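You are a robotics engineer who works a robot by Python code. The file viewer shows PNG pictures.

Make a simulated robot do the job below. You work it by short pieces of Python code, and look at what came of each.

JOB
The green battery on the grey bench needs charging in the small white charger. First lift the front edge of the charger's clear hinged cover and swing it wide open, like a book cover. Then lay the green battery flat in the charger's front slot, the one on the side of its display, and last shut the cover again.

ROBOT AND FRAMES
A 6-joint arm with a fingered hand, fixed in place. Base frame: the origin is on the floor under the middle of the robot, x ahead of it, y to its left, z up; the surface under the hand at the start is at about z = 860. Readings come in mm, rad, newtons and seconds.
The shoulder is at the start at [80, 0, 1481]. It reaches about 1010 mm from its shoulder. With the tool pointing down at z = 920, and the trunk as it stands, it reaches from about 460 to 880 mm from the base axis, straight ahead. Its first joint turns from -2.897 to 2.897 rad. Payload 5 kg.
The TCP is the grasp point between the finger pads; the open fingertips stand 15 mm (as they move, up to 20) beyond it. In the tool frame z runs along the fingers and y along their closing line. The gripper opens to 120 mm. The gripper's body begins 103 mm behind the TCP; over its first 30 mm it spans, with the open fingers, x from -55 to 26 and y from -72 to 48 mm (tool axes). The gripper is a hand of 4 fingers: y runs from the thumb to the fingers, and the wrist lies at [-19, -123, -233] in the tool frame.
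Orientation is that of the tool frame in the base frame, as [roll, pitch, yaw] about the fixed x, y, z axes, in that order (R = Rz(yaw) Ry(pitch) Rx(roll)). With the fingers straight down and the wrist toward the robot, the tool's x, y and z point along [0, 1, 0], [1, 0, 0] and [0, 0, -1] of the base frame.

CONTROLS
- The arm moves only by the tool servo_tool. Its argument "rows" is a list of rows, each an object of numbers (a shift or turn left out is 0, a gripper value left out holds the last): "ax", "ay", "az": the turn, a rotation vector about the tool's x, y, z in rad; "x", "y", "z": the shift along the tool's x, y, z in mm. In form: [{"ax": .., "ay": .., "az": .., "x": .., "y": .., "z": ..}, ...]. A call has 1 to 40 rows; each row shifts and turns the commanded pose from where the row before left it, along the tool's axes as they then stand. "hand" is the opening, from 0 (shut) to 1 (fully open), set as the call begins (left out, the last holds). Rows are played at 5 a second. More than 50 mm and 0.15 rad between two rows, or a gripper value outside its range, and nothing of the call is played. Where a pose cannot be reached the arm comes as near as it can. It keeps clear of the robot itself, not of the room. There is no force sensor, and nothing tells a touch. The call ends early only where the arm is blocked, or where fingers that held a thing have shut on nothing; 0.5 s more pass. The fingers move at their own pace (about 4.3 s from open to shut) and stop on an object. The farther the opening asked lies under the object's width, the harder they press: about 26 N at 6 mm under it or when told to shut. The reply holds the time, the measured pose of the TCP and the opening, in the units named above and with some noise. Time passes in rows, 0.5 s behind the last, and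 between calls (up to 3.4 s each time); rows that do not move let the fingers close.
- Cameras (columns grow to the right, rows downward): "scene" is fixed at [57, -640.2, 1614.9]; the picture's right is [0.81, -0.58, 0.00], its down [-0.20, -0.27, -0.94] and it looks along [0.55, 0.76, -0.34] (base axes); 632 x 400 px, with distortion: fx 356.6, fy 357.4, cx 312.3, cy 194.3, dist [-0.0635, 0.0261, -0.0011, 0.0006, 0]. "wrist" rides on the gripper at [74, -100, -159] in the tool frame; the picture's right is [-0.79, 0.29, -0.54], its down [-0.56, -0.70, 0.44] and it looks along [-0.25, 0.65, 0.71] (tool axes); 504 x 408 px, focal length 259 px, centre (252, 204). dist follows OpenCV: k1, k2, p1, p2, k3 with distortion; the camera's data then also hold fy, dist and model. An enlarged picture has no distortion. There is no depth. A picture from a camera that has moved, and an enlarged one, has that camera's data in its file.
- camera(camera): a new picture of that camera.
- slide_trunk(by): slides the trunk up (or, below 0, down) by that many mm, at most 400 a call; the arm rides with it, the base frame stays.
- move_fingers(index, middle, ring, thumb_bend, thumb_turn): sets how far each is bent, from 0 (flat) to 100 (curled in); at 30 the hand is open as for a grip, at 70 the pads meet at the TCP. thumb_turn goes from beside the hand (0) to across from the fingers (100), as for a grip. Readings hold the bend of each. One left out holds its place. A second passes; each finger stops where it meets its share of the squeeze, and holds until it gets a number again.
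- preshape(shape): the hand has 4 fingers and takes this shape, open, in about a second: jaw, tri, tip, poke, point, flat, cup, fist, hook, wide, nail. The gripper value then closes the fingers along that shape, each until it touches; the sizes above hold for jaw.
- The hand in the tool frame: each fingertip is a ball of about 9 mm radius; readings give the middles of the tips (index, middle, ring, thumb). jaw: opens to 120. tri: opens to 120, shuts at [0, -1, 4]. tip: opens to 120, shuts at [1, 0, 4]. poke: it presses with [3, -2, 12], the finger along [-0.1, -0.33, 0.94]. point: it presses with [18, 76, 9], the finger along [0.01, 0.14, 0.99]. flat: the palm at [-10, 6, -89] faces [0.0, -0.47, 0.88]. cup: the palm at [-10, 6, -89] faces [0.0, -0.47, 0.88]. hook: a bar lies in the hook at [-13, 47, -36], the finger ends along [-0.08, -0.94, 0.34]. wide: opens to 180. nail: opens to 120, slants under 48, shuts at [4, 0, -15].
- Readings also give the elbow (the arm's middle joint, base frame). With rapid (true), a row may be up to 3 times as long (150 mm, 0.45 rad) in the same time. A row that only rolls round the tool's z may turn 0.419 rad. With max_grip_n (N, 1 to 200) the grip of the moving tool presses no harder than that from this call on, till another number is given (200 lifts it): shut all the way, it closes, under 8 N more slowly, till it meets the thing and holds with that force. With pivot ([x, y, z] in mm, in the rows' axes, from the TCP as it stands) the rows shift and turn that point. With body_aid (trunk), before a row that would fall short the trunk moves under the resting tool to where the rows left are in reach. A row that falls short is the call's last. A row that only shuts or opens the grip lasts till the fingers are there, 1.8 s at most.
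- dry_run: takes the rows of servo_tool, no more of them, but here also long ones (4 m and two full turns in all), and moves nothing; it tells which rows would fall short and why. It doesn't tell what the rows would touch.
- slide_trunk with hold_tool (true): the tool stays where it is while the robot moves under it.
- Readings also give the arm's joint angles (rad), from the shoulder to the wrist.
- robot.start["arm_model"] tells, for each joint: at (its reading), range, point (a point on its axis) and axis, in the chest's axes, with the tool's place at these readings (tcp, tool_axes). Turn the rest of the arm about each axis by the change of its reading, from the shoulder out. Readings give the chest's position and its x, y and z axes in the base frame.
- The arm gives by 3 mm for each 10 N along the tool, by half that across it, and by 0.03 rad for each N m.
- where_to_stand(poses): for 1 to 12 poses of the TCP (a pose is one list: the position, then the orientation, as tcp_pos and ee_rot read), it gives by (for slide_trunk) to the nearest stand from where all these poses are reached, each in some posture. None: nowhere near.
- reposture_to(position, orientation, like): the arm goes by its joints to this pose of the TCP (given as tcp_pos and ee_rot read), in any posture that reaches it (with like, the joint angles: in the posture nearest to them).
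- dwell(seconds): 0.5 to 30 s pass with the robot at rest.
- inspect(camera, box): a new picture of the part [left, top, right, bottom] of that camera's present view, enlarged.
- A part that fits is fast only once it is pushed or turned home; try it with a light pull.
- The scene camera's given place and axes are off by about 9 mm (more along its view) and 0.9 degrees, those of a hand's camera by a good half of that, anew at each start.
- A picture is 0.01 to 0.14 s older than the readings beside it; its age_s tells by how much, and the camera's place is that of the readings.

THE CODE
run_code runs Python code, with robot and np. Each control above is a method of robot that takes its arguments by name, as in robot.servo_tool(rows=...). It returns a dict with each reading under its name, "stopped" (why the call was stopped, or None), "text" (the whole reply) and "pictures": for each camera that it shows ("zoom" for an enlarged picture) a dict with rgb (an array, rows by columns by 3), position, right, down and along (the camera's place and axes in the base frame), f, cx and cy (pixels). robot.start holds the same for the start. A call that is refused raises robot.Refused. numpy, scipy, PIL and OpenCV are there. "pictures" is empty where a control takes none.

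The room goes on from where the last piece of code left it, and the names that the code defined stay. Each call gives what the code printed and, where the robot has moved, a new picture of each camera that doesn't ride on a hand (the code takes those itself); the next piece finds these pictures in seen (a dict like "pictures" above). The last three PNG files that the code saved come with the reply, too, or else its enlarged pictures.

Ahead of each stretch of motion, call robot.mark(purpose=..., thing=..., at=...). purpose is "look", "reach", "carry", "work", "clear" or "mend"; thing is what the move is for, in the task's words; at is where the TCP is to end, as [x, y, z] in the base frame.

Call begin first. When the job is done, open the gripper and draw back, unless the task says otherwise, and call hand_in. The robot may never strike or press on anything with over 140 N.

Request:
begin()

```text
The code runs in /workdir/runs/start0.
t: 0.0
tcp_pos: [507.8, 502.1, 1153.9]
ee_rot: [-3.141, 0.001, 1.571]
width: 119.8
shape: jaw
bend: [30.0, 30.0, 30.0, 30.0, 97.0]
fingertips: [[8.7, 68.5, 4.4], [-14.2, 68.8, 5.6], [-36.0, 70.0, -0.6], [-0.1, -68.8, 1.9]]
joint angles: [-1.007, 0.695, 0.0, 1.595, -0.559, -1.859, 0.726]
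elbow: [232.0, 246.0, 1192.6]
trunk travel left (down, up): [-760.0, 80.0]
chest position: [0.6, -1.0, 1479.6]
chest axes: [[1.0, 0.0, -0.0001], [0.0, 1.0, -0.0002], [0.0001, 0.0002, 1.0]]
at 0 s; pictures: scene
```

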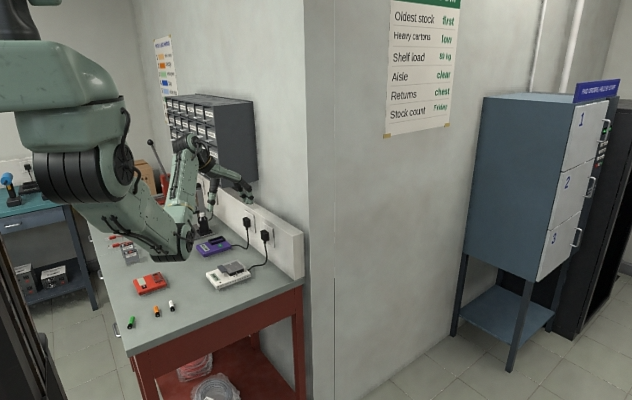

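```python
from PIL import Image
import json
print(robot.start.keys())
print(robot.start['arm_model'])
def save(p,name,scale=1):
    im=Image.fromarray(np.asarray(p['rgb']).astype(np.uint8))
    if scale!=1: im=im.resize((int(im.width*scale),int(im.height*scale)),Image.LANCZOS)
    im.save(name)
def info(p): return {k:v for k,v in p.items() if k!='rgb'}
z1=robot.inspect(camera='scene',box=[100,200,300,350])['pictures']['zoom']; save(z1,'z1.png'); print(info(z1),z1['rgb'].shape)
z2=robot.inspect(camera='scene',box=[195,245,275,300])['pictures']['zoom']; save(z2,'z2.png'); print(info(z2),z2['rgb'].shape)
w0=robot.camera(camera='wrist')['pictures']['wrist']; save(w0,'w0.png',2); print(info(w0))
```

```text
dict_keys(['stopped', 'text', 't', 'tcp_pos', 'ee_rot', 'width', 'shape', 'bend', 'fingertips', 'joint angles', 'elbow', 'trunk travel left (down, up)', 'chest position', 'chest axes', 'pictures', 'arm_model'])
{'at': [-1.00671, 0.69394, 0.0, 1.59575, -0.55885, -1.85878, 0.72536], 'range': [[-2.86234, 2.86234], [-1.15192, 2.16421], [0.0, 0.0], [0.03491, 2.56563], [-2.86234, 2.86234], [-2.00713, 2.00713], [-3.00197, 3.00197]], 'point': [[79.9, -0.3, 105.1], [79.9, -0.3, 0.1], [121.7, 65.8, -93.8], [235.0, 245.0, -288.1], [292.4, 335.7, -245.5], [385.4, 482.6, -93.3], [427.5, 482.7, -149.2]], 'axis': [[0.0001, 0.0002, -1.0], [0.8451, -0.5346, 0.0], [0.0, 0.0, 0.0], [0.8451, -0.5346, 0.0], [0.4023, 0.6358, 0.6587], [0.5298, -0.7484, 0.3989], [0.6017, 0.0003, -0.7987]], 'slides': [False, False, False, False, False, False, False], 'tcp': [508.3, 502.2, -326.3], 'tool_axes': [[0.0, 1.0, 0.0004], [1.0, 0.0, -0.0002], [-0.0002, 0.0004, -1.0]]}
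{'position': array([  57. , -640.2, 1614.9]), 'right': array([ 0.8121, -0.5836,  0.    ]), 'down': array([-0.1974, -0.2746, -0.9411]), 'along': array([ 0.5492,  0.7642, -0.3382]), 'f': 912.3, 'cx': 611.7, 'cy': -14.6, 'age_s': 0.103} (396, 632, 3)
{'position': array([  57. , -640.2, 1614.9]), 'right': array([ 0.8121, -0.5836,  0.    ]), 'down': array([-0.1974, -0.2746, -0.9411]), 'along': array([ 0.5492,  0.7642, -0.3382]), 'f': 2511.3, 'cx': 866.2, 'cy': -357.1, 'age_s': 0.103} (396, 632, 3)
{'position': array([ 407.9,  577. , 1313. ]), 'right': array([ 0.2872, -0.7907,  0.5407]), 'down': array([-0.701 , -0.5582, -0.4439]), 'along': array([ 0.6528, -0.2516, -0.7146]), 'f': 259.1, 'cx': 252.0, 'cy': 204.0, 'age_s': 0.127}
at 0 s; pictures: z1.png, z2.png, w0.png
```

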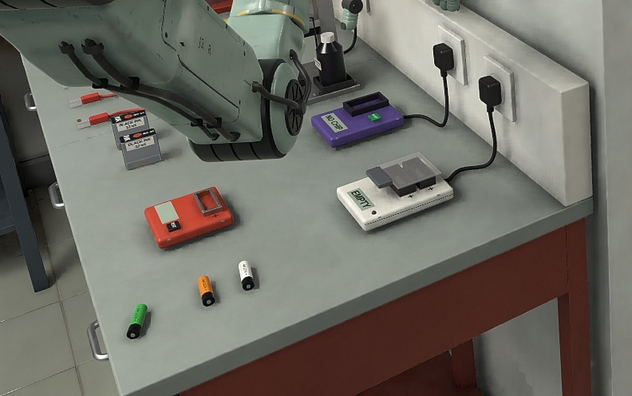

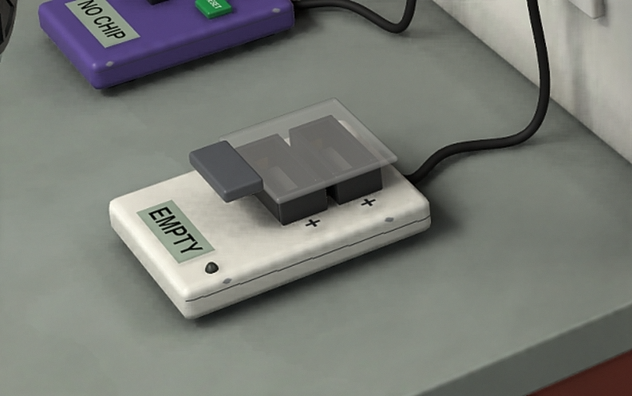

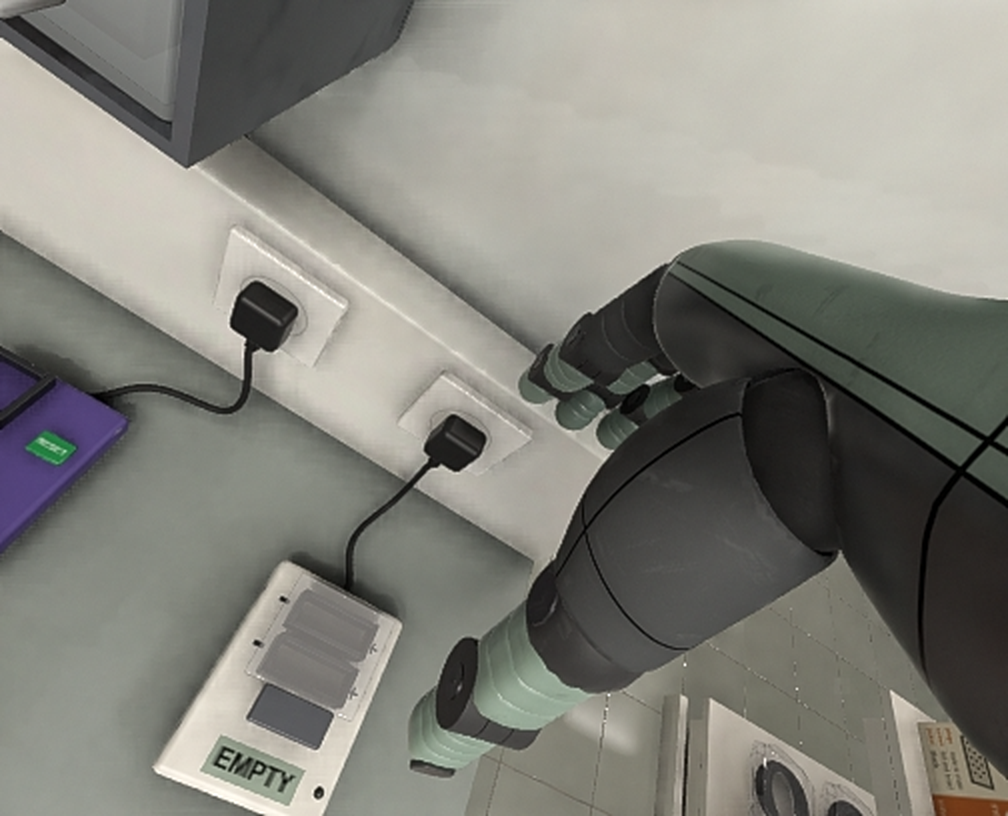

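```python
z3=robot.inspect(camera='wrist',box=[70,270,220,408])['pictures']['zoom']; save(z3,'z3.png',2); print(info(z3),z3['rgb'].shape)
z4=robot.inspect(camera='scene',box=[203,253,255,293])['pictures']['zoom']; save(z4,'z4.png',2); print(info(z4),z4['rgb'].shape)
z5=robot.inspect(camera='scene',box=[120,295,180,335])['pictures']['zoom']; save(z5,'z5.png',2); print(info(z5),z5['rgb'].shape)
```

```text
{'position': array([ 407.9,  577. , 1313. ]), 'right': array([ 0.2872, -0.7907,  0.5407]), 'down': array([-0.701 , -0.5582, -0.4439]), 'along': array([ 0.6528, -0.2516, -0.7146]), 'f': 766.0, 'cx': 568.3, 'cy': -195.1, 'age_s': 0.127} (408, 504, 3)
{'position': array([  57. , -640.2, 1614.9]), 'right': array([ 0.8121, -0.5836,  0.    ]), 'down': array([-0.1974, -0.2746, -0.9411]), 'along': array([ 0.5492,  0.7642, -0.3382]), 'f': 3457.8, 'cx': 1130.8, 'cy': -570.5, 'age_s': 0.103} (396, 632, 3)
{'position': array([  57. , -640.2, 1614.9]), 'right': array([ 0.8121, -0.5836,  0.    ]), 'down': array([-0.1974, -0.2746, -0.9411]), 'along': array([ 0.5492,  0.7642, -0.3382]), 'f': 3336.4, 'cx': 1867.6, 'cy': -954.4, 'age_s': 0.103} (396, 632, 3)
at 0 s; pictures: z3.png, z4.png, z5.png
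```

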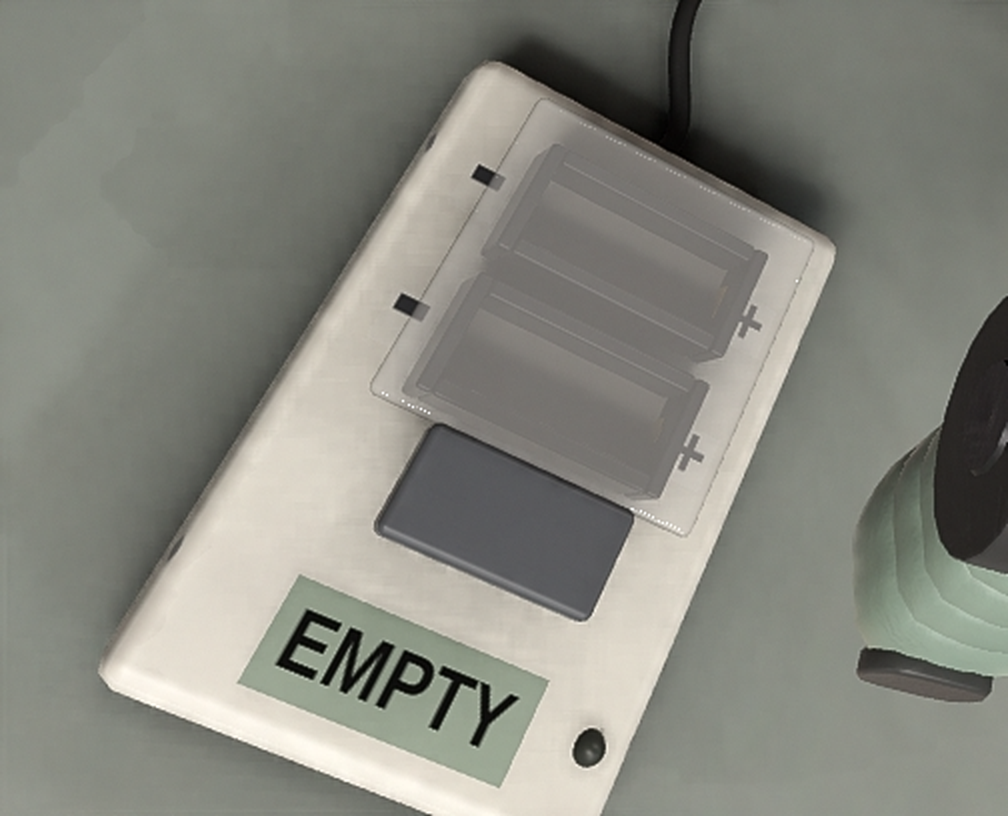

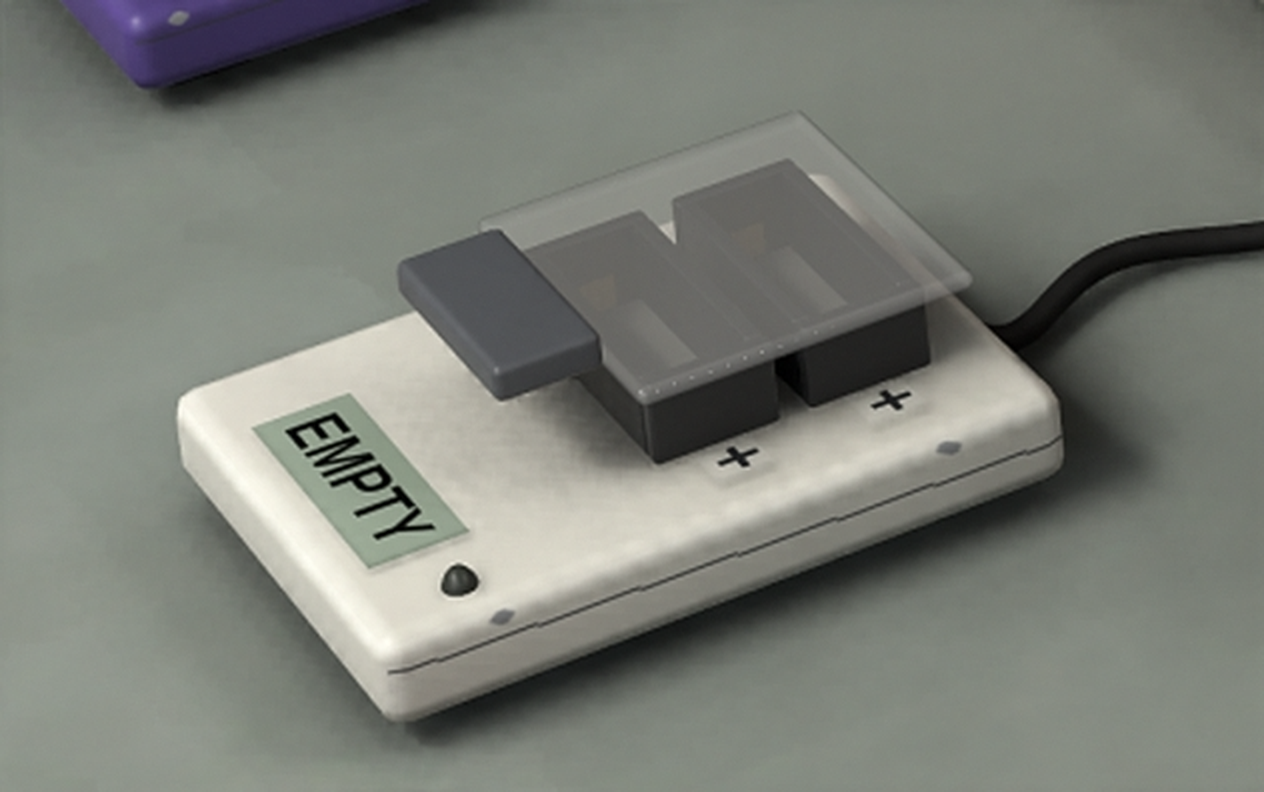

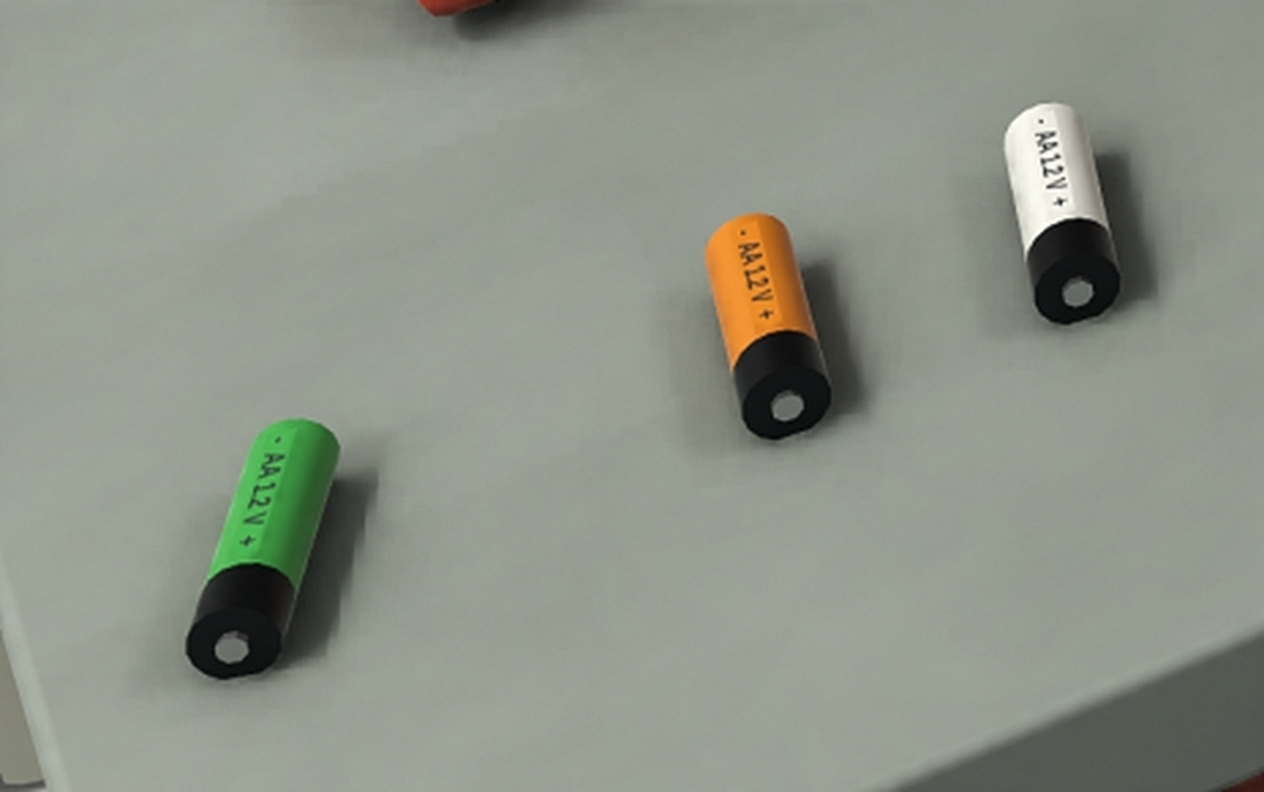

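```python
np.set_printoptions(precision=2,suppress=True,linewidth=150)
def ray(p,u,v,s=1):
    u=(u+0.5)/s-0.5; v=(v+0.5)/s-0.5
    d=np.array(p['along'])+np.array(p['right'])*(u-p['cx'])/p['f']+np.array(p['down'])*(v-p['cy'])/p['f']
    return np.array(p['position'],float),d/np.linalg.norm(d)
def onz(p,u,v,z,s=1):
    o,d=ray(p,u,v,s); return o+d*(z-o[2])/d[2]
def tri(rays):
    A=np.zeros((3,3));b=np.zeros(3)
    for o,d in rays:
        M=np.eye(3)-np.outer(d,d);A+=M;b+=M@o
    x=np.linalg.solve(A,b)
    return x,[float(np.linalg.norm(np.cross(x-o,d)).round(1)) for o,d in rays]
def proj(p,X,s=1):
    d=np.array(X)-p['position']; z=d@p['along']
    return (np.array([p['cx']+p['f']*(d@p['right'])/z,p['cy']+p['f']*(d@p['down'])/z])+0.5)*s-0.5
F={'plus1':((690,453),(738,457)),'plus2':((749,322),(891,400)),'led':((590,747),(459,578)),
'dBL':((300,575),(350,394)),'dBR':((548,682),(469,532)),'dFR':((501,787),(369,568)),'dFL':((239,683),(252,427)),
'tBL':((436,423),(497,229)),'tBR':((635,513),(601,341)),'tFR':((586,618),(498,372)),'tFL':((375,525),(398,263)),
'cBL':((540,97),(797,111)),'cBR':((816,240),(972,278)),'cFR':((686,537),(640,393)),'cFL':((369,390),(481,216))}
for k,(a,b) in F.items():
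    print(k,*tri([ray(z3,*a,2),ray(z4,*b,2)]))
for n,uv in [('g+',(232,647)),('g-',(299,452)),('o+',(787,405)),('o-',(748,248)),('w+',(1077,292)),('w-',(1046,138))]:
    print(n,onz(z5,*uv,867,2))
for n,uv in [('benchFR',(120,395)),('benchBR',(593,199)),('benchF',(25,65)),('wall',(566,205)),('wall2',(400,70))]:
    print(n,onz(z1,*uv,860))
print(onz(z4,400,720,860,2),onz(z4,1060,475,860,2),onz(z4,182,470,860,2))
```

```text
plus1 [481.01 450.3  884.2 ] [2.7, 2.7]
plus2 [513.23 450.57 884.69] [2.3, 2.3]
led [421.72 443.16 884.42] [3.5, 3.5]
dBL [429.64 518.82 881.97] [3.7, 3.7]
dBR [429.5  458.15 883.23] [3.6, 3.6]
dFR [409.82 457.79 883.37] [3.7, 3.7]
dFL [409.67 518.48 882.29] [4.0, 4.0]
tBL [460.96 513.71 910.03] [2.8, 2.8]
tBR [461.42 463.92 909.92] [2.7, 2.7]
tFR [440.59 464.1  910.67] [3.2, 3.2]
tFL [440.59 514.21 909.44] [3.3, 3.3]
cBL [531.82 530.27 904.41] [2.0, 2.0]
cBR [532.11 449.5  905.81] [1.5, 1.5]
cFR [462.21 449.07 905.77] [3.0, 3.0]
cFL [462.65 529.12 904.6 ] [3.6, 3.6]
g+ [107.53 393.43 867.  ]
g- [125.11 438.2  867.  ]
o+ [194.21 403.1  867.  ]
o- [198.82 450.56 867.  ]
w+ [242.14 404.85 867.  ]
w- [249.49 451.86 867.  ]
benchFR [ 79.7  307.93 860.  ]
benchBR [714.31 321.93 860.  ]
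benchF [  74.45 1363.38  860.  ]
wall [673.24 332.06 860.  ]
wall2 [664.59 910.8  860.  ]
[411.13 441.59 860.  ] [546.6  444.04 860.  ] [407.74 545.98 860.  ]
at 0 s; pictures: none, as the robot has not moved
```

```python
from scipy.spatial.transform import Rotation as Rot
from scipy.optimize import least_squares
z6=robot.inspect(camera='scene',box=[160,125,275,225])['pictures']['zoom']; save(z6,'z6.png',2)
z7=robot.inspect(camera='scene',box=[195,160,265,220])['pictures']['zoom']; save(z7,'z7.png',2)
z8=robot.inspect(camera='wrist',box=[190,150,400,408])['pictures']['zoom']; save(z8,'z8.png',2)
AM=robot.start['arm_model']; CH=np.array(robot.start['chest position'])
def fk(q,ch=None):
    ch=CH if ch is None else ch
    R=np.eye(3);t=np.zeros(3);pts=[]
    for i in range(7):
        p=np.array(AM['point'][i]);a=np.array(AM['axis'][i])
        pts.append(R@p+t+ch)
        if np.linalg.norm(a)<.5: continue
        Ri=Rot.from_rotvec(a/np.linalg.norm(a)*(q[i]-AM['at'][i])).as_matrix()
        t=t+R@(p-Ri@p);R=R@Ri
    return R@np.array(AM['tcp'])+t+ch,R@np.array(AM['tool_axes']).T,np.array(pts)
def ik(p,R,q0,ch=None):
    idx=[0,1,3,4,5,6]
    lo=np.array([AM['range'][i][0] for i in idx]);hi=np.array([AM['range'][i][1] for i in idx])
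    def full(x):
        q=np.zeros(7);q[idx]=x;return q
    def f(x):
        pp,RR,_=fk(full(x),ch);return np.r_[pp-p,300*Rot.from_matrix(RR@R.T).as_rotvec()]
    s=least_squares(f,np.clip(np.array(q0)[idx],lo+1e-4,hi-1e-4),bounds=(lo,hi))
    return full(s.x),np.linalg.norm(s.fun)
R0=np.array([[0,1,0],[1,0,0],[0,0,-1.]]).T
def ori(yaw=0,tilt=0,roll=0):
    # tilt>0: fingers point forward (along tool y), yaw about base z
    return Rot.from_euler('z',yaw,degrees=True).as_matrix()@Rot.from_euler('y',-tilt,degrees=True).as_matrix()@Rot.from_euler('x',roll,degrees=True).as_matrix()@R0
q0=np.array(robot.start['joint angles'])
for p,o in [((435,489,895),(0,0)),((435,489,895),(0,30)),((375,470,860),(0,30)),((560,489,985),(0,30)),((435,489,895),(30,30)),((116,416,870),(-21,0)),((481,489,905),(0,0)),((481,489,905),(0,15)),((450,489,905),(90,0))]:
    q,e=ik(np.array(p,float),ori(*o),q0);print(p,o,q,round(e,1),'elbow',fk(q)[2][3],'wrist',fk(q)[2][5])
for n,a,b in [('plug',(458,437),(487,91)),('plug2',(263,314),(441,57))]:
    print(n,tri([ray(w0,*a,2),ray(z1,*b)]))
```

```text
(435, 489, 895) (0, 0) [-1.11  0.37  0.    1.36 -0.58 -1.43  1.11] 0.0 elbow [ 161.16  162.83 1113.86] wrist [ 312.08  469.5  1128.  ]
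(435, 489, 895) (0, 30) [-1.3   0.29  0.    1.2  -1.18 -1.29  1.54] 0.0 elbow [ 121.63  146.09 1100.4 ] wrist [ 212.05  469.52 1035.35]
(375, 470, 860) (0, 30) [-1.41  0.22  0.    1.19 -1.19 -1.37  1.65] 0.0 elbow [ 100.43  124.78 1091.12] wrist [ 152.06  450.53 1000.35]
(560, 489, 985) (0, 30) [-1.07  0.4   0.    1.3  -1.07 -1.17  1.23] 0.0 elbow [ 173.33  169.2  1119.7 ] wrist [ 337.05  469.51 1125.33]
(435, 489, 895) (30, 30) [-1.13  0.05  0.    1.51 -0.93 -0.71  1.06] 0.0 elbow [ 106.37   53.52 1075.21] wrist [ 251.66  360.63 1035.32]
(116, 416, 870) (-21, 0) [-1.76  0.17  0.    1.55 -0.6  -2.01  1.94] 6.9 elbow [  60.42  103.89 1084.96] wrist [  -3.63  439.64 1098.9 ]
(481, 489, 905) (0, 0) [-1.04  0.43  0.    1.29 -0.56 -1.39  1.05] 0.0 elbow [ 184.39  175.05 1125.59] wrist [ 358.07  469.5  1138.  ]
(481, 489, 905) (0, 15) [-1.13  0.36  0.    1.29 -0.84 -1.28  1.23] 0.0 elbow [ 156.41  160.23 1111.69] wrist [ 301.96  469.51 1098.25]
(450, 489, 905) (90, 0) [-0.76  0.4   0.    1.34  0.47 -1.29 -0.84] 0.0 elbow [ 221.04  131.52 1119.29] wrist [ 469.44  365.98 1137.93]
plug (array([640.24, 492.52, 994.05]), [4.8, 4.8])
plug2 (array([640.8 , 656.83, 989.07]), [3.0, 3.0])
at 0 s; pictures: z6.png, z7.png, z8.png
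```

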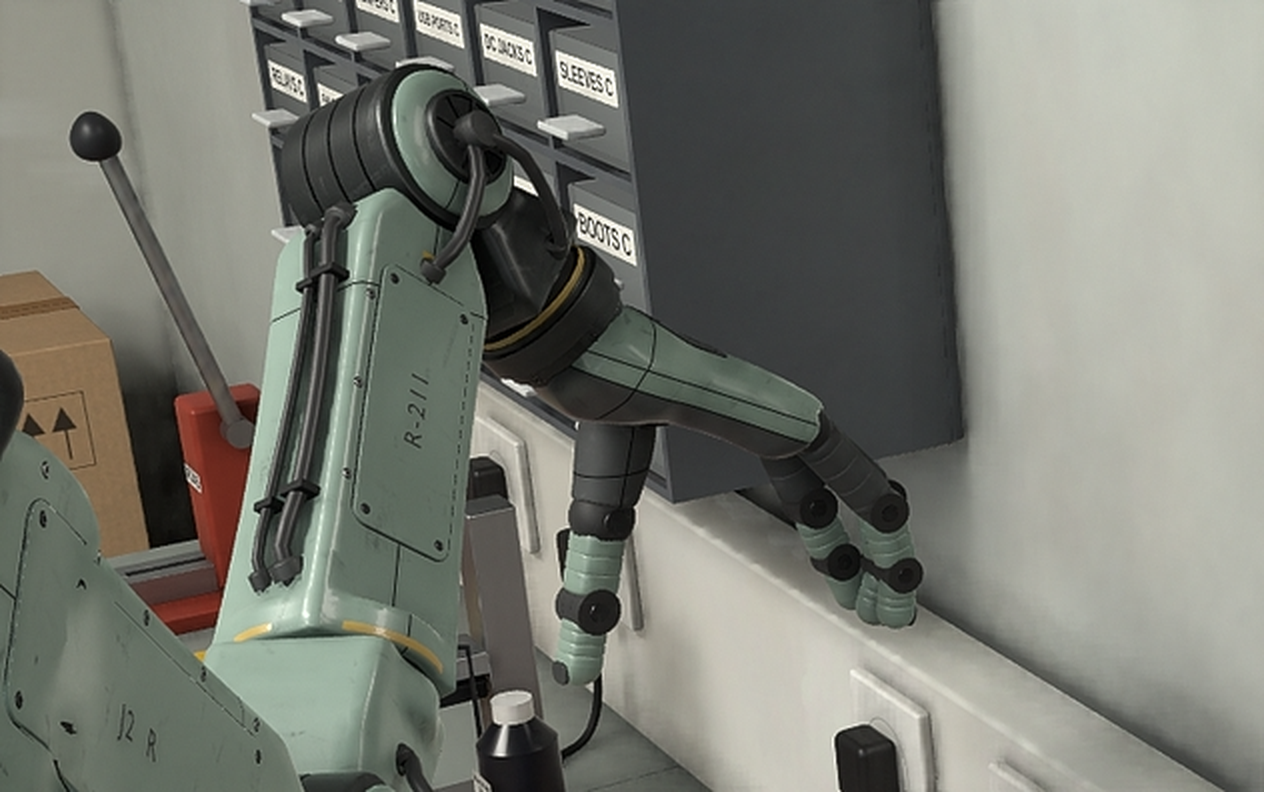

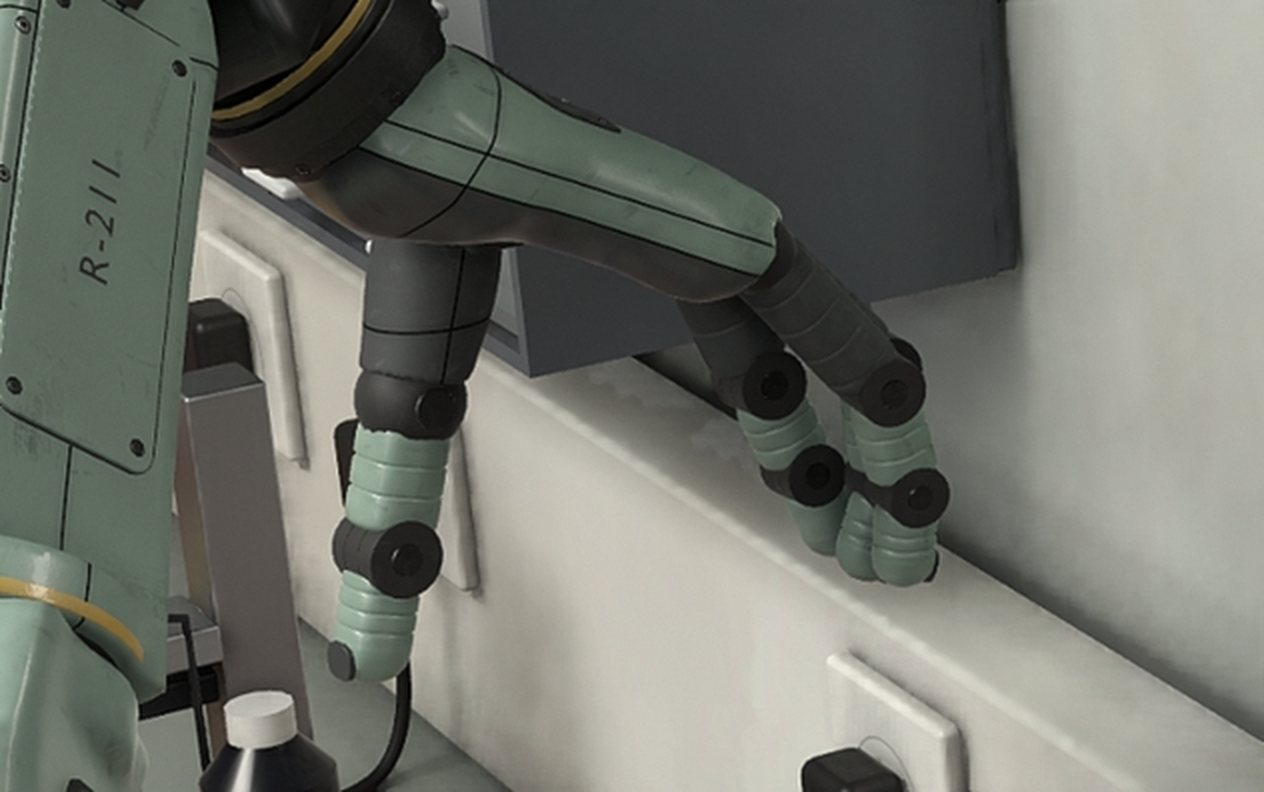

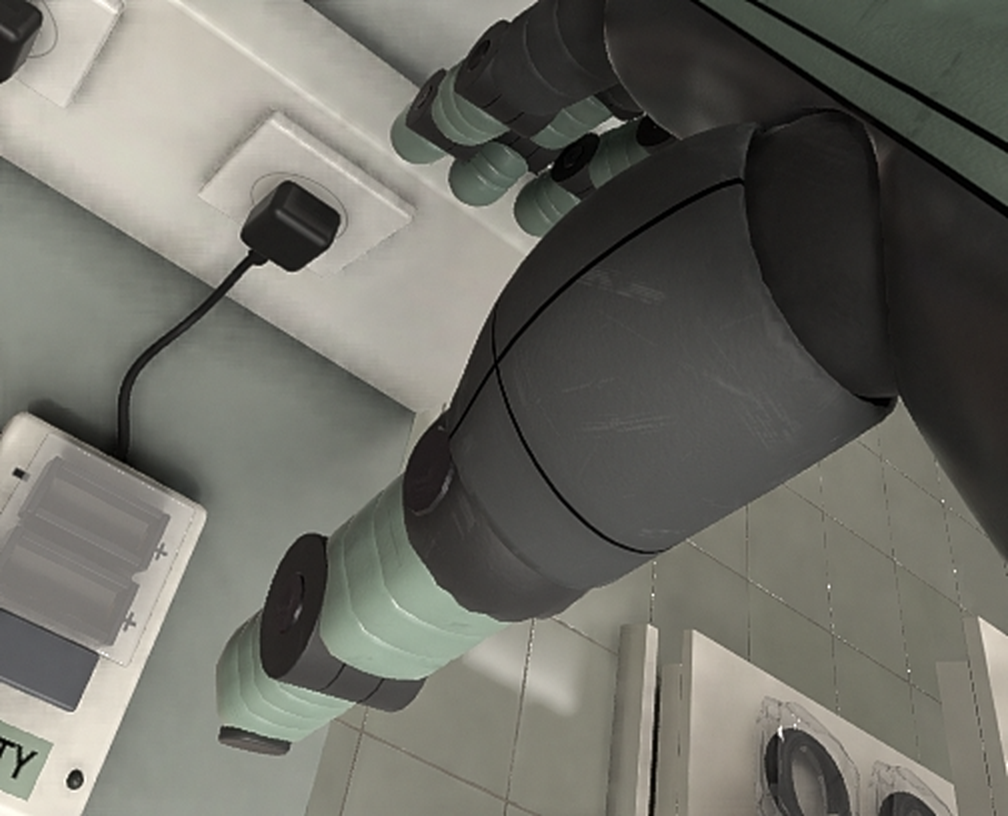

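```python
from scipy.interpolate import CubicSpline, PchipInterpolator
def pose(r): return np.array(r['tcp_pos'],float),Rot.from_euler('xyz',r['ee_rot']).as_matrix()
S={'p':np.array([508.0,502.0,1153.8]),'R':R0.copy(),'r':robot.start}
def rows_of(poses,p=None,R=None):
    p=S['p'] if p is None else p; R=S['R'] if R is None else R
    rows=[]
    for pn,Rn in poses:
        d=R.T@(pn-p);a=Rot.from_matrix(R.T@Rn).as_rotvec()
        rows.append(dict(x=float(d[0]),y=float(d[1]),z=float(d[2]),ax=float(a[0]),ay=float(a[1]),az=float(a[2])))
        p,R=pn,Rn
    return rows
def path(wps,step=35,astep=0.11,nmin=2):
    P=[S['p']]+[np.array(w[0],float) for w in wps]; Rs=[S['R']]+[w[1] for w in wps]
    V=np.array([Rot.from_matrix(R@Rs[0].T).as_rotvec() for R in Rs]);P=np.array(P)
    s=np.r_[0,np.cumsum([max(np.linalg.norm(P[i+1]-P[i])/step,np.linalg.norm(V[i+1]-V[i])/astep,1e-3) for i in range(len(P)-1)])]
    f=PchipInterpolator(s,np.c_[P,V])
    n=max(nmin,int(np.ceil(s[-1]))+2)
    w=np.ones(n);w[0]=w[-1]=1/3
    if n>3: w[1]=w[-2]=2/3
    ss=np.cumsum(w)/w.sum()*s[-1]
    return [(f(x)[:3],Rot.from_rotvec(f(x)[3:]).as_matrix()@Rs[0]) for x in ss]
def rep(r):
    p,R=pose(r)
    print('stopped',r['stopped'],'t',r['t'],'tcp',p,'err',p-S['p'],'rot err',np.degrees(Rot.from_matrix(R@S['R'].T).as_rotvec()),'w',r['width'])
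    print(' q',r['joint angles'],'chest',r['chest position'],'bend',r['bend'],'tips',r['fingertips'])
    print(' tips base',[(p+R@np.array(t)).round(1).tolist() for t in r['fingertips']])
def go(poses,**kw):
    r=robot.servo_tool(rows=rows_of(poses),**kw)
    S['p'],S['R']=np.array(poses[-1][0]),poses[-1][1];S['r']=r;rep(r);return r
robot.mark(purpose='reach',thing="front edge of the charger's cover",at=[305,471,894])
r=robot.move_fingers(index=0,middle=100,ring=100,thumb_bend=50,thumb_turn=60);S['r']=r;rep(r)
print(r['text'])
print(robot.dry_run(rows=rows_of(path([((271,471,935),ori(0,-10))])))['text'])
w=robot.camera(camera='wrist')['pictures']['wrist']; save(w,'w.png',2)
z7=robot.inspect(camera='scene',box=[195,160,275,220])['pictures']['zoom']; save(z7,'z7.png',2)
```

```text
stopped None t 1.3 tcp [ 507.8  502.1 1153.9] err [-0.2  0.1  0.1] rot err [-0.06  0.03  0.01] w 109.1
 q [-1.007, 0.695, 0.0, 1.595, -0.559, -1.859, 0.726] chest [0.6, -1.0, 1479.6] bend [23.0, 66.0, 63.0, 47.0, 83.0] tips [[11.8, 79.0, -0.3], [-13.6, 21.1, -1.5], [-37.0, 21.3, -0.6], [35.3, -43.2, 0.9]]
 tips base [[586.8, 513.9, 1154.1], [528.9, 488.5, 1155.4], [529.1, 465.1, 1154.5], [464.6, 537.4, 1153.0]]
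t: 1.3
tcp_pos: [507.8, 502.1, 1153.9]
ee_rot: [-3.141, 0.001, 1.571]
width: 109.1
shape: fingers
bend: [23.0, 66.0, 63.0, 47.0, 83.0]
fingertips: [[11.8, 79.0, -0.3], [-13.6, 21.1, -1.5], [-37.0, 21.3, -0.6], [35.3, -43.2, 0.9]]
joint angles: [-1.007, 0.695, 0.0, 1.595, -0.559, -1.859, 0.726]
elbow: [232.0, 246.0, 1192.6]
trunk travel left (down, up): [-760.0, 80.0]
chest position: [0.6, -1.0, 1479.6]
chest axes: [[1.0, 0.0, 0.0], [0.0, 1.0, -0.0002], [0.0, 0.0002, 1.0]]
every row is in reach
fingertips at the last pose, as now bent (base frame): [[349.0, 483.0, 922.0], [292.0, 457.0, 933.0], [292.0, 434.0, 933.0], [229.0, 506.0, 942.0]]
at 1 s; pictures: scene, w.png, z7.png
```

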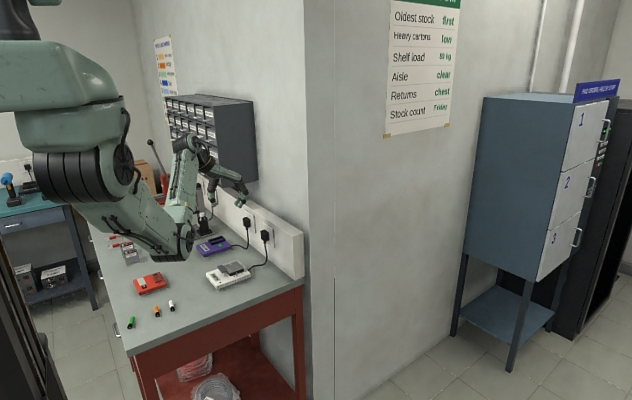

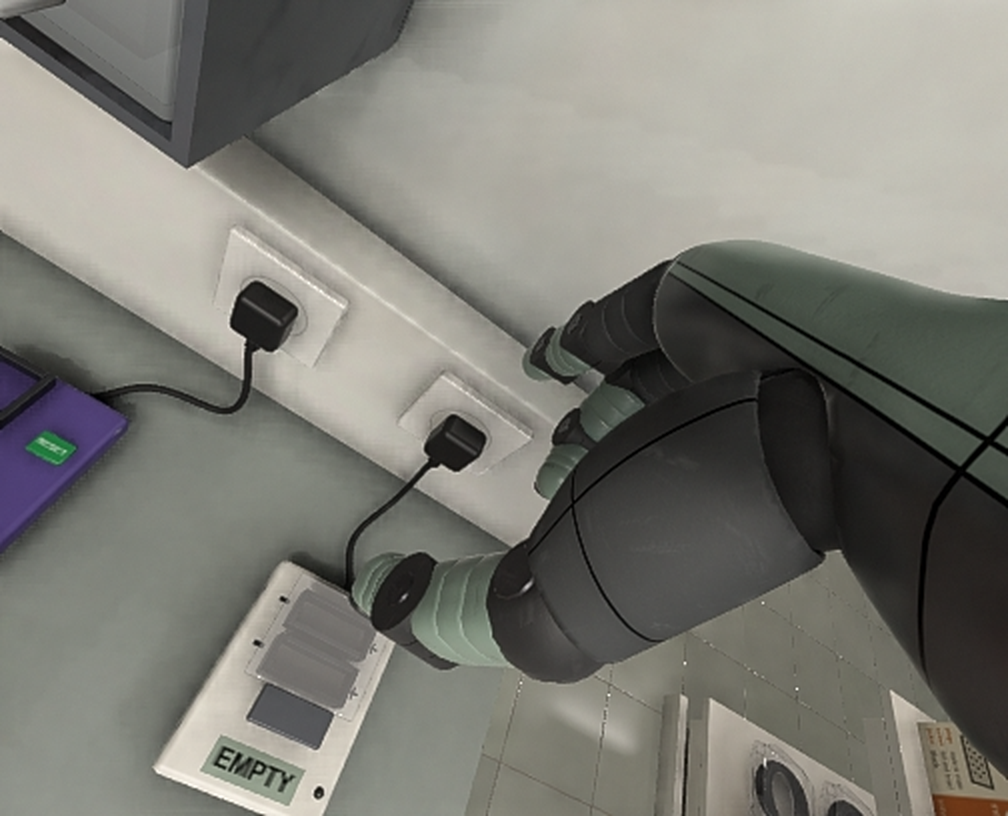

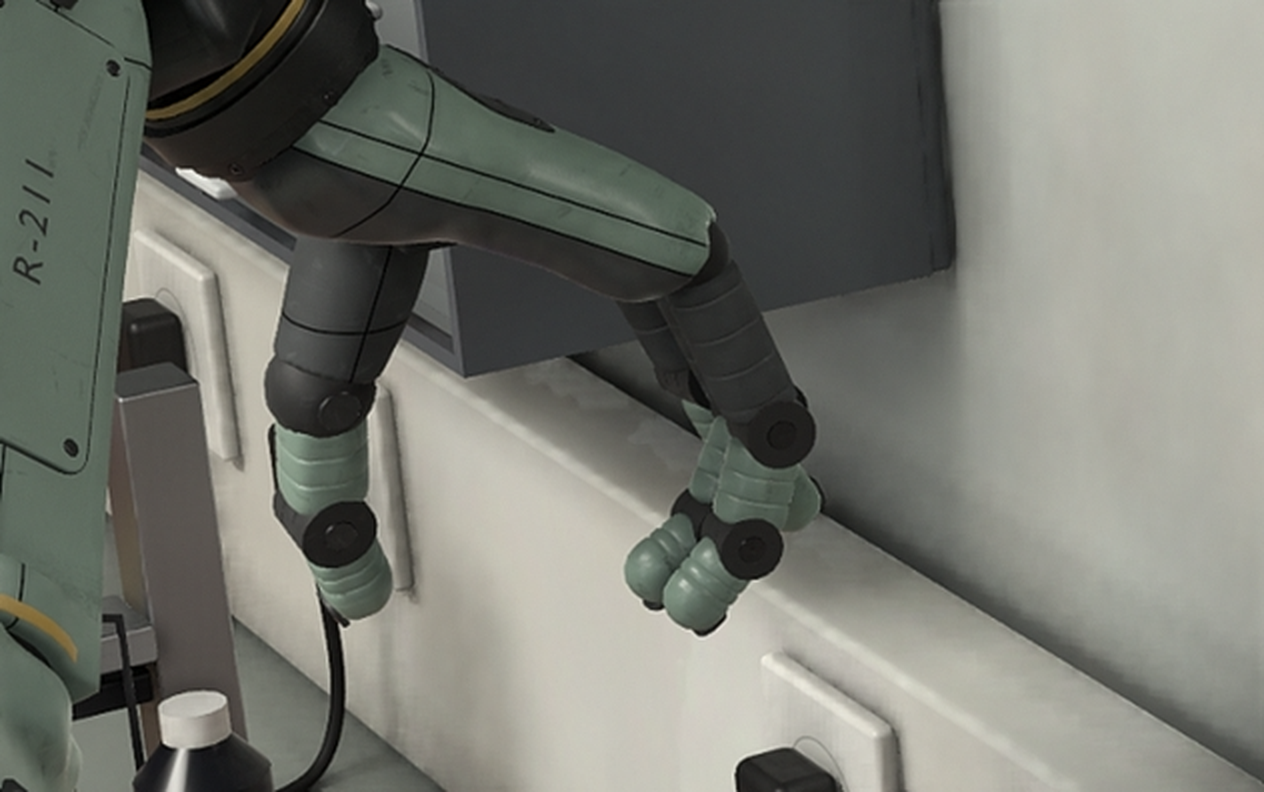

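```python
r=go(path([((290,471,955),ori(0,-10))]))
w1=robot.camera(camera='wrist')['pictures']['wrist']; save(w1,'w.png',2)
def zoom(cam,X,half,name,s=2):
    if cam=='wrist':
        p=robot.camera(camera='wrist')['pictures']['wrist'];W,H=504,408
        u,v=proj(p,X)
    else:
        p=robot.start['pictures']['scene'];W,H=632,400
        u,v=proj(p,X);x=(u-p['cx'])/p['f'];y=(v-p['cy'])/p['f'];r2=x*x+y*y;k=1-0.0635*r2+0.0261*r2*r2
        u=p['cx']+p['f']*x*k;v=p['cy']+p['f']*y*k
    hv=half*H/W
    box=[int(max(0,u-half)),int(max(0,v-hv)),int(min(W,u+half)),int(min(H,v+hv))]
    z=robot.inspect(camera=cam,box=box)['pictures']['zoom'];save(z,name,s);return z
a1=zoom('wrist',[460,489,905],75,'a1.png')
s1=zoom('scene',[400,489,920],55,'s1.png')
```

```text
stopped None t 4.0 tcp [290.3 470.3 954.3] err [ 0.3 -0.7 -0.7] rot err [-0.   -0.28 -0.16] w 150.5
 q [-1.293, 0.267, 0.0, 1.733, -0.475, -1.831, 1.134] chest [0.2, -1.1, 1479.6] bend [0.0, 95.0, 92.0, 55.0, 64.0] tips [[14.6, 115.1, -30.3], [-13.6, -17.7, -58.0], [-31.4, -26.5, -56.4], [65.8, -41.0, -10.0]]
 tips base [[408.9, 484.6, 964.7], [282.6, 456.7, 1014.5], [273.6, 438.9, 1014.4], [251.8, 536.2, 971.1]]
at 4 s; pictures: scene, w.png, a1.png, s1.png
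```

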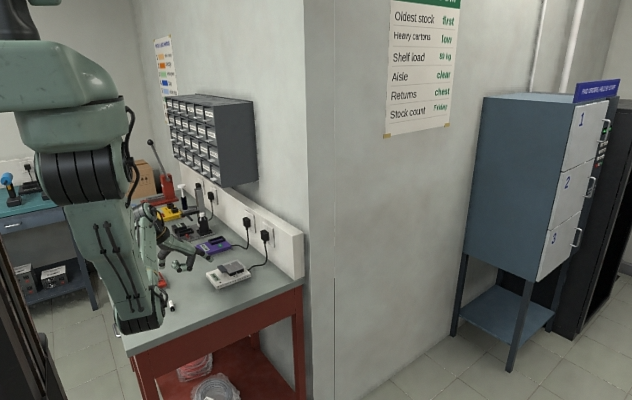

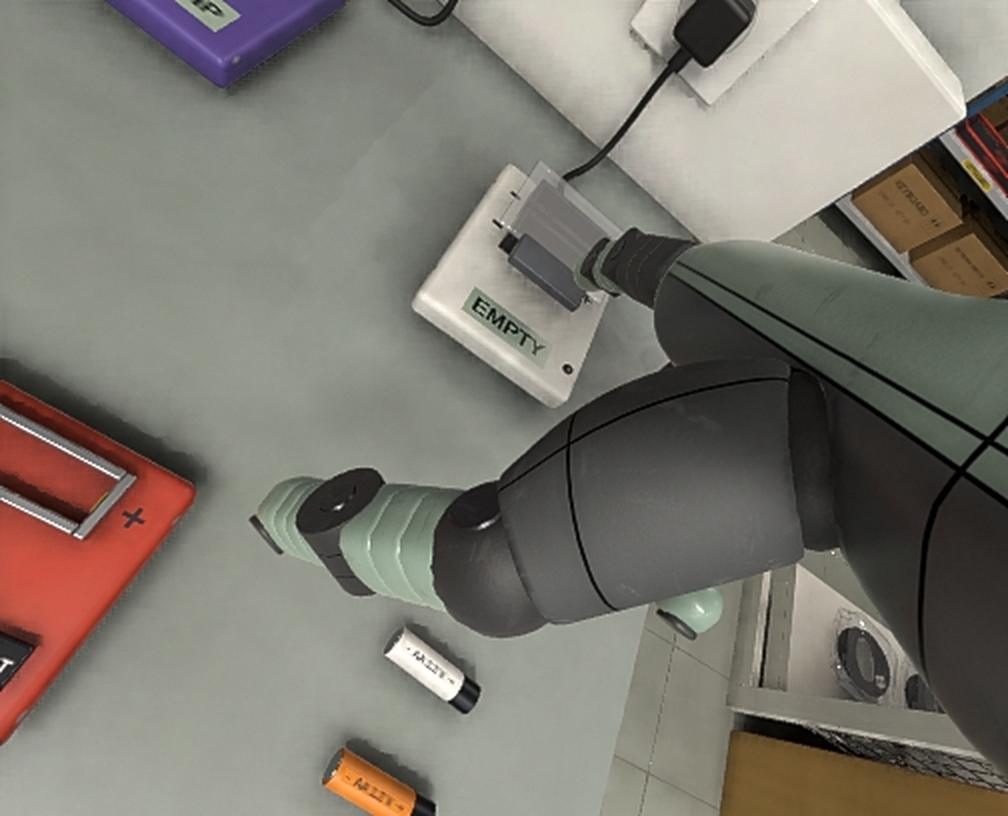

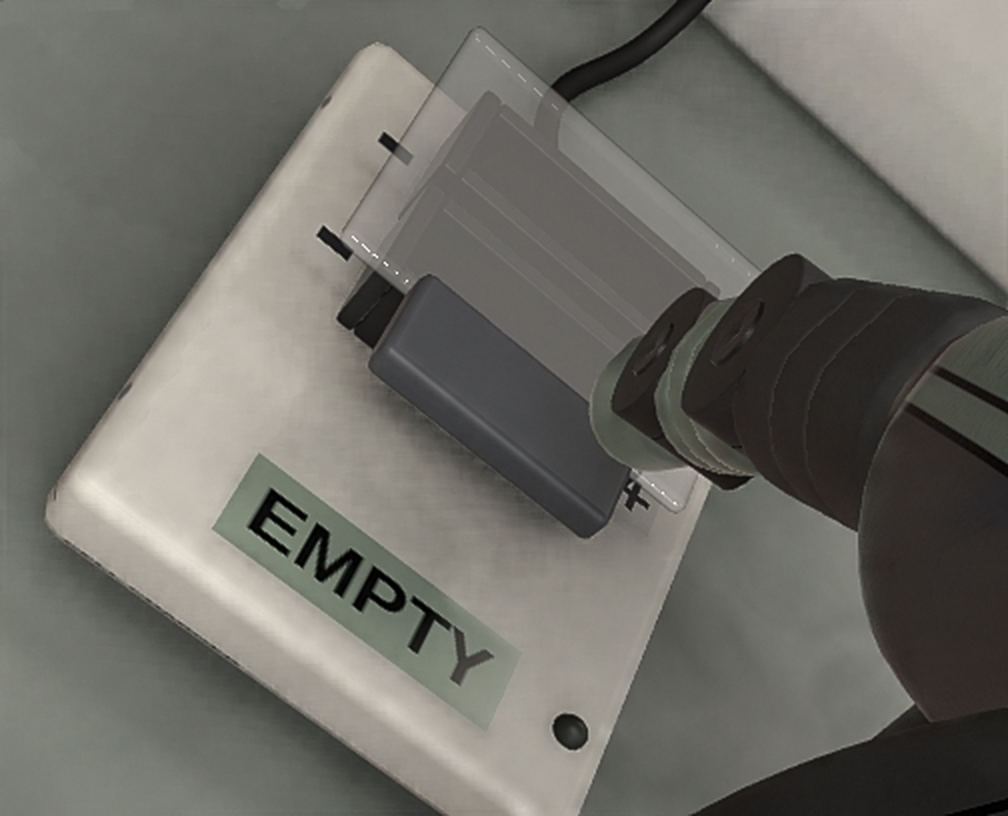

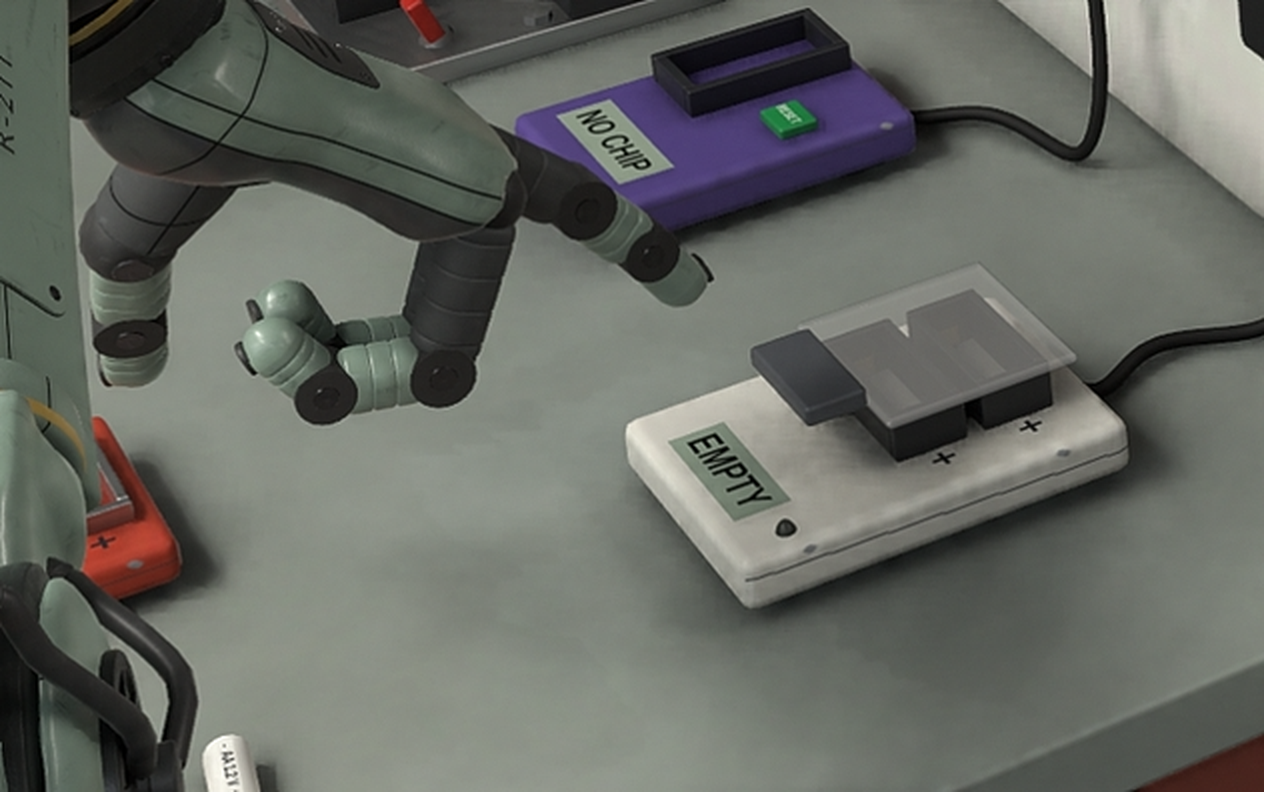

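```python
from PIL import ImageDraw
rr=robot.camera(camera='wrist');print(rr['text'])
w1=rr['pictures']['wrist']
z7a=robot.inspect(camera='scene',box=[195,160,265,220])['pictures']['zoom']
a2=zoom('wrist',[235,470,867],125,'a2.png')
s2=zoom('scene',[420,485,940],26,'s2.png')
a3=zoom('wrist',[409,485,965],42,'a3.png')
print(info(a1),info(a3),info(s2))
```

```text
taken
{'position': array([ 216.7,  546.1, 1127.6]), 'right': array([ 0.37, -0.79,  0.48]), 'down': array([-0.77, -0.56, -0.32]), 'along': array([ 0.52, -0.25, -0.81]), 'f': 870.5, 'cx': 178.1, 'cy': 430.8, 'age_s': 0.099} {'position': array([ 216.7,  546.1, 1127.6]), 'right': array([ 0.37, -0.79,  0.48]), 'down': array([-0.77, -0.56, -0.32]), 'along': array([ 0.52, -0.25, -0.81]), 'f': 1554.5, 'cx': -6.0, 'cy': 594.0, 'age_s': 0.099} {'position': array([  57. , -640.2, 1614.9]), 'right': array([ 0.81, -0.58,  0.  ]), 'down': array([-0.2 , -0.27, -0.94]), 'along': array([ 0.55,  0.76, -0.34]), 'f': 4183.4, 'cx': 1503.8, 'cy': -620.5, 'age_s': 0.108}
at 4 s; pictures: a2.png, s2.png, a3.png
```

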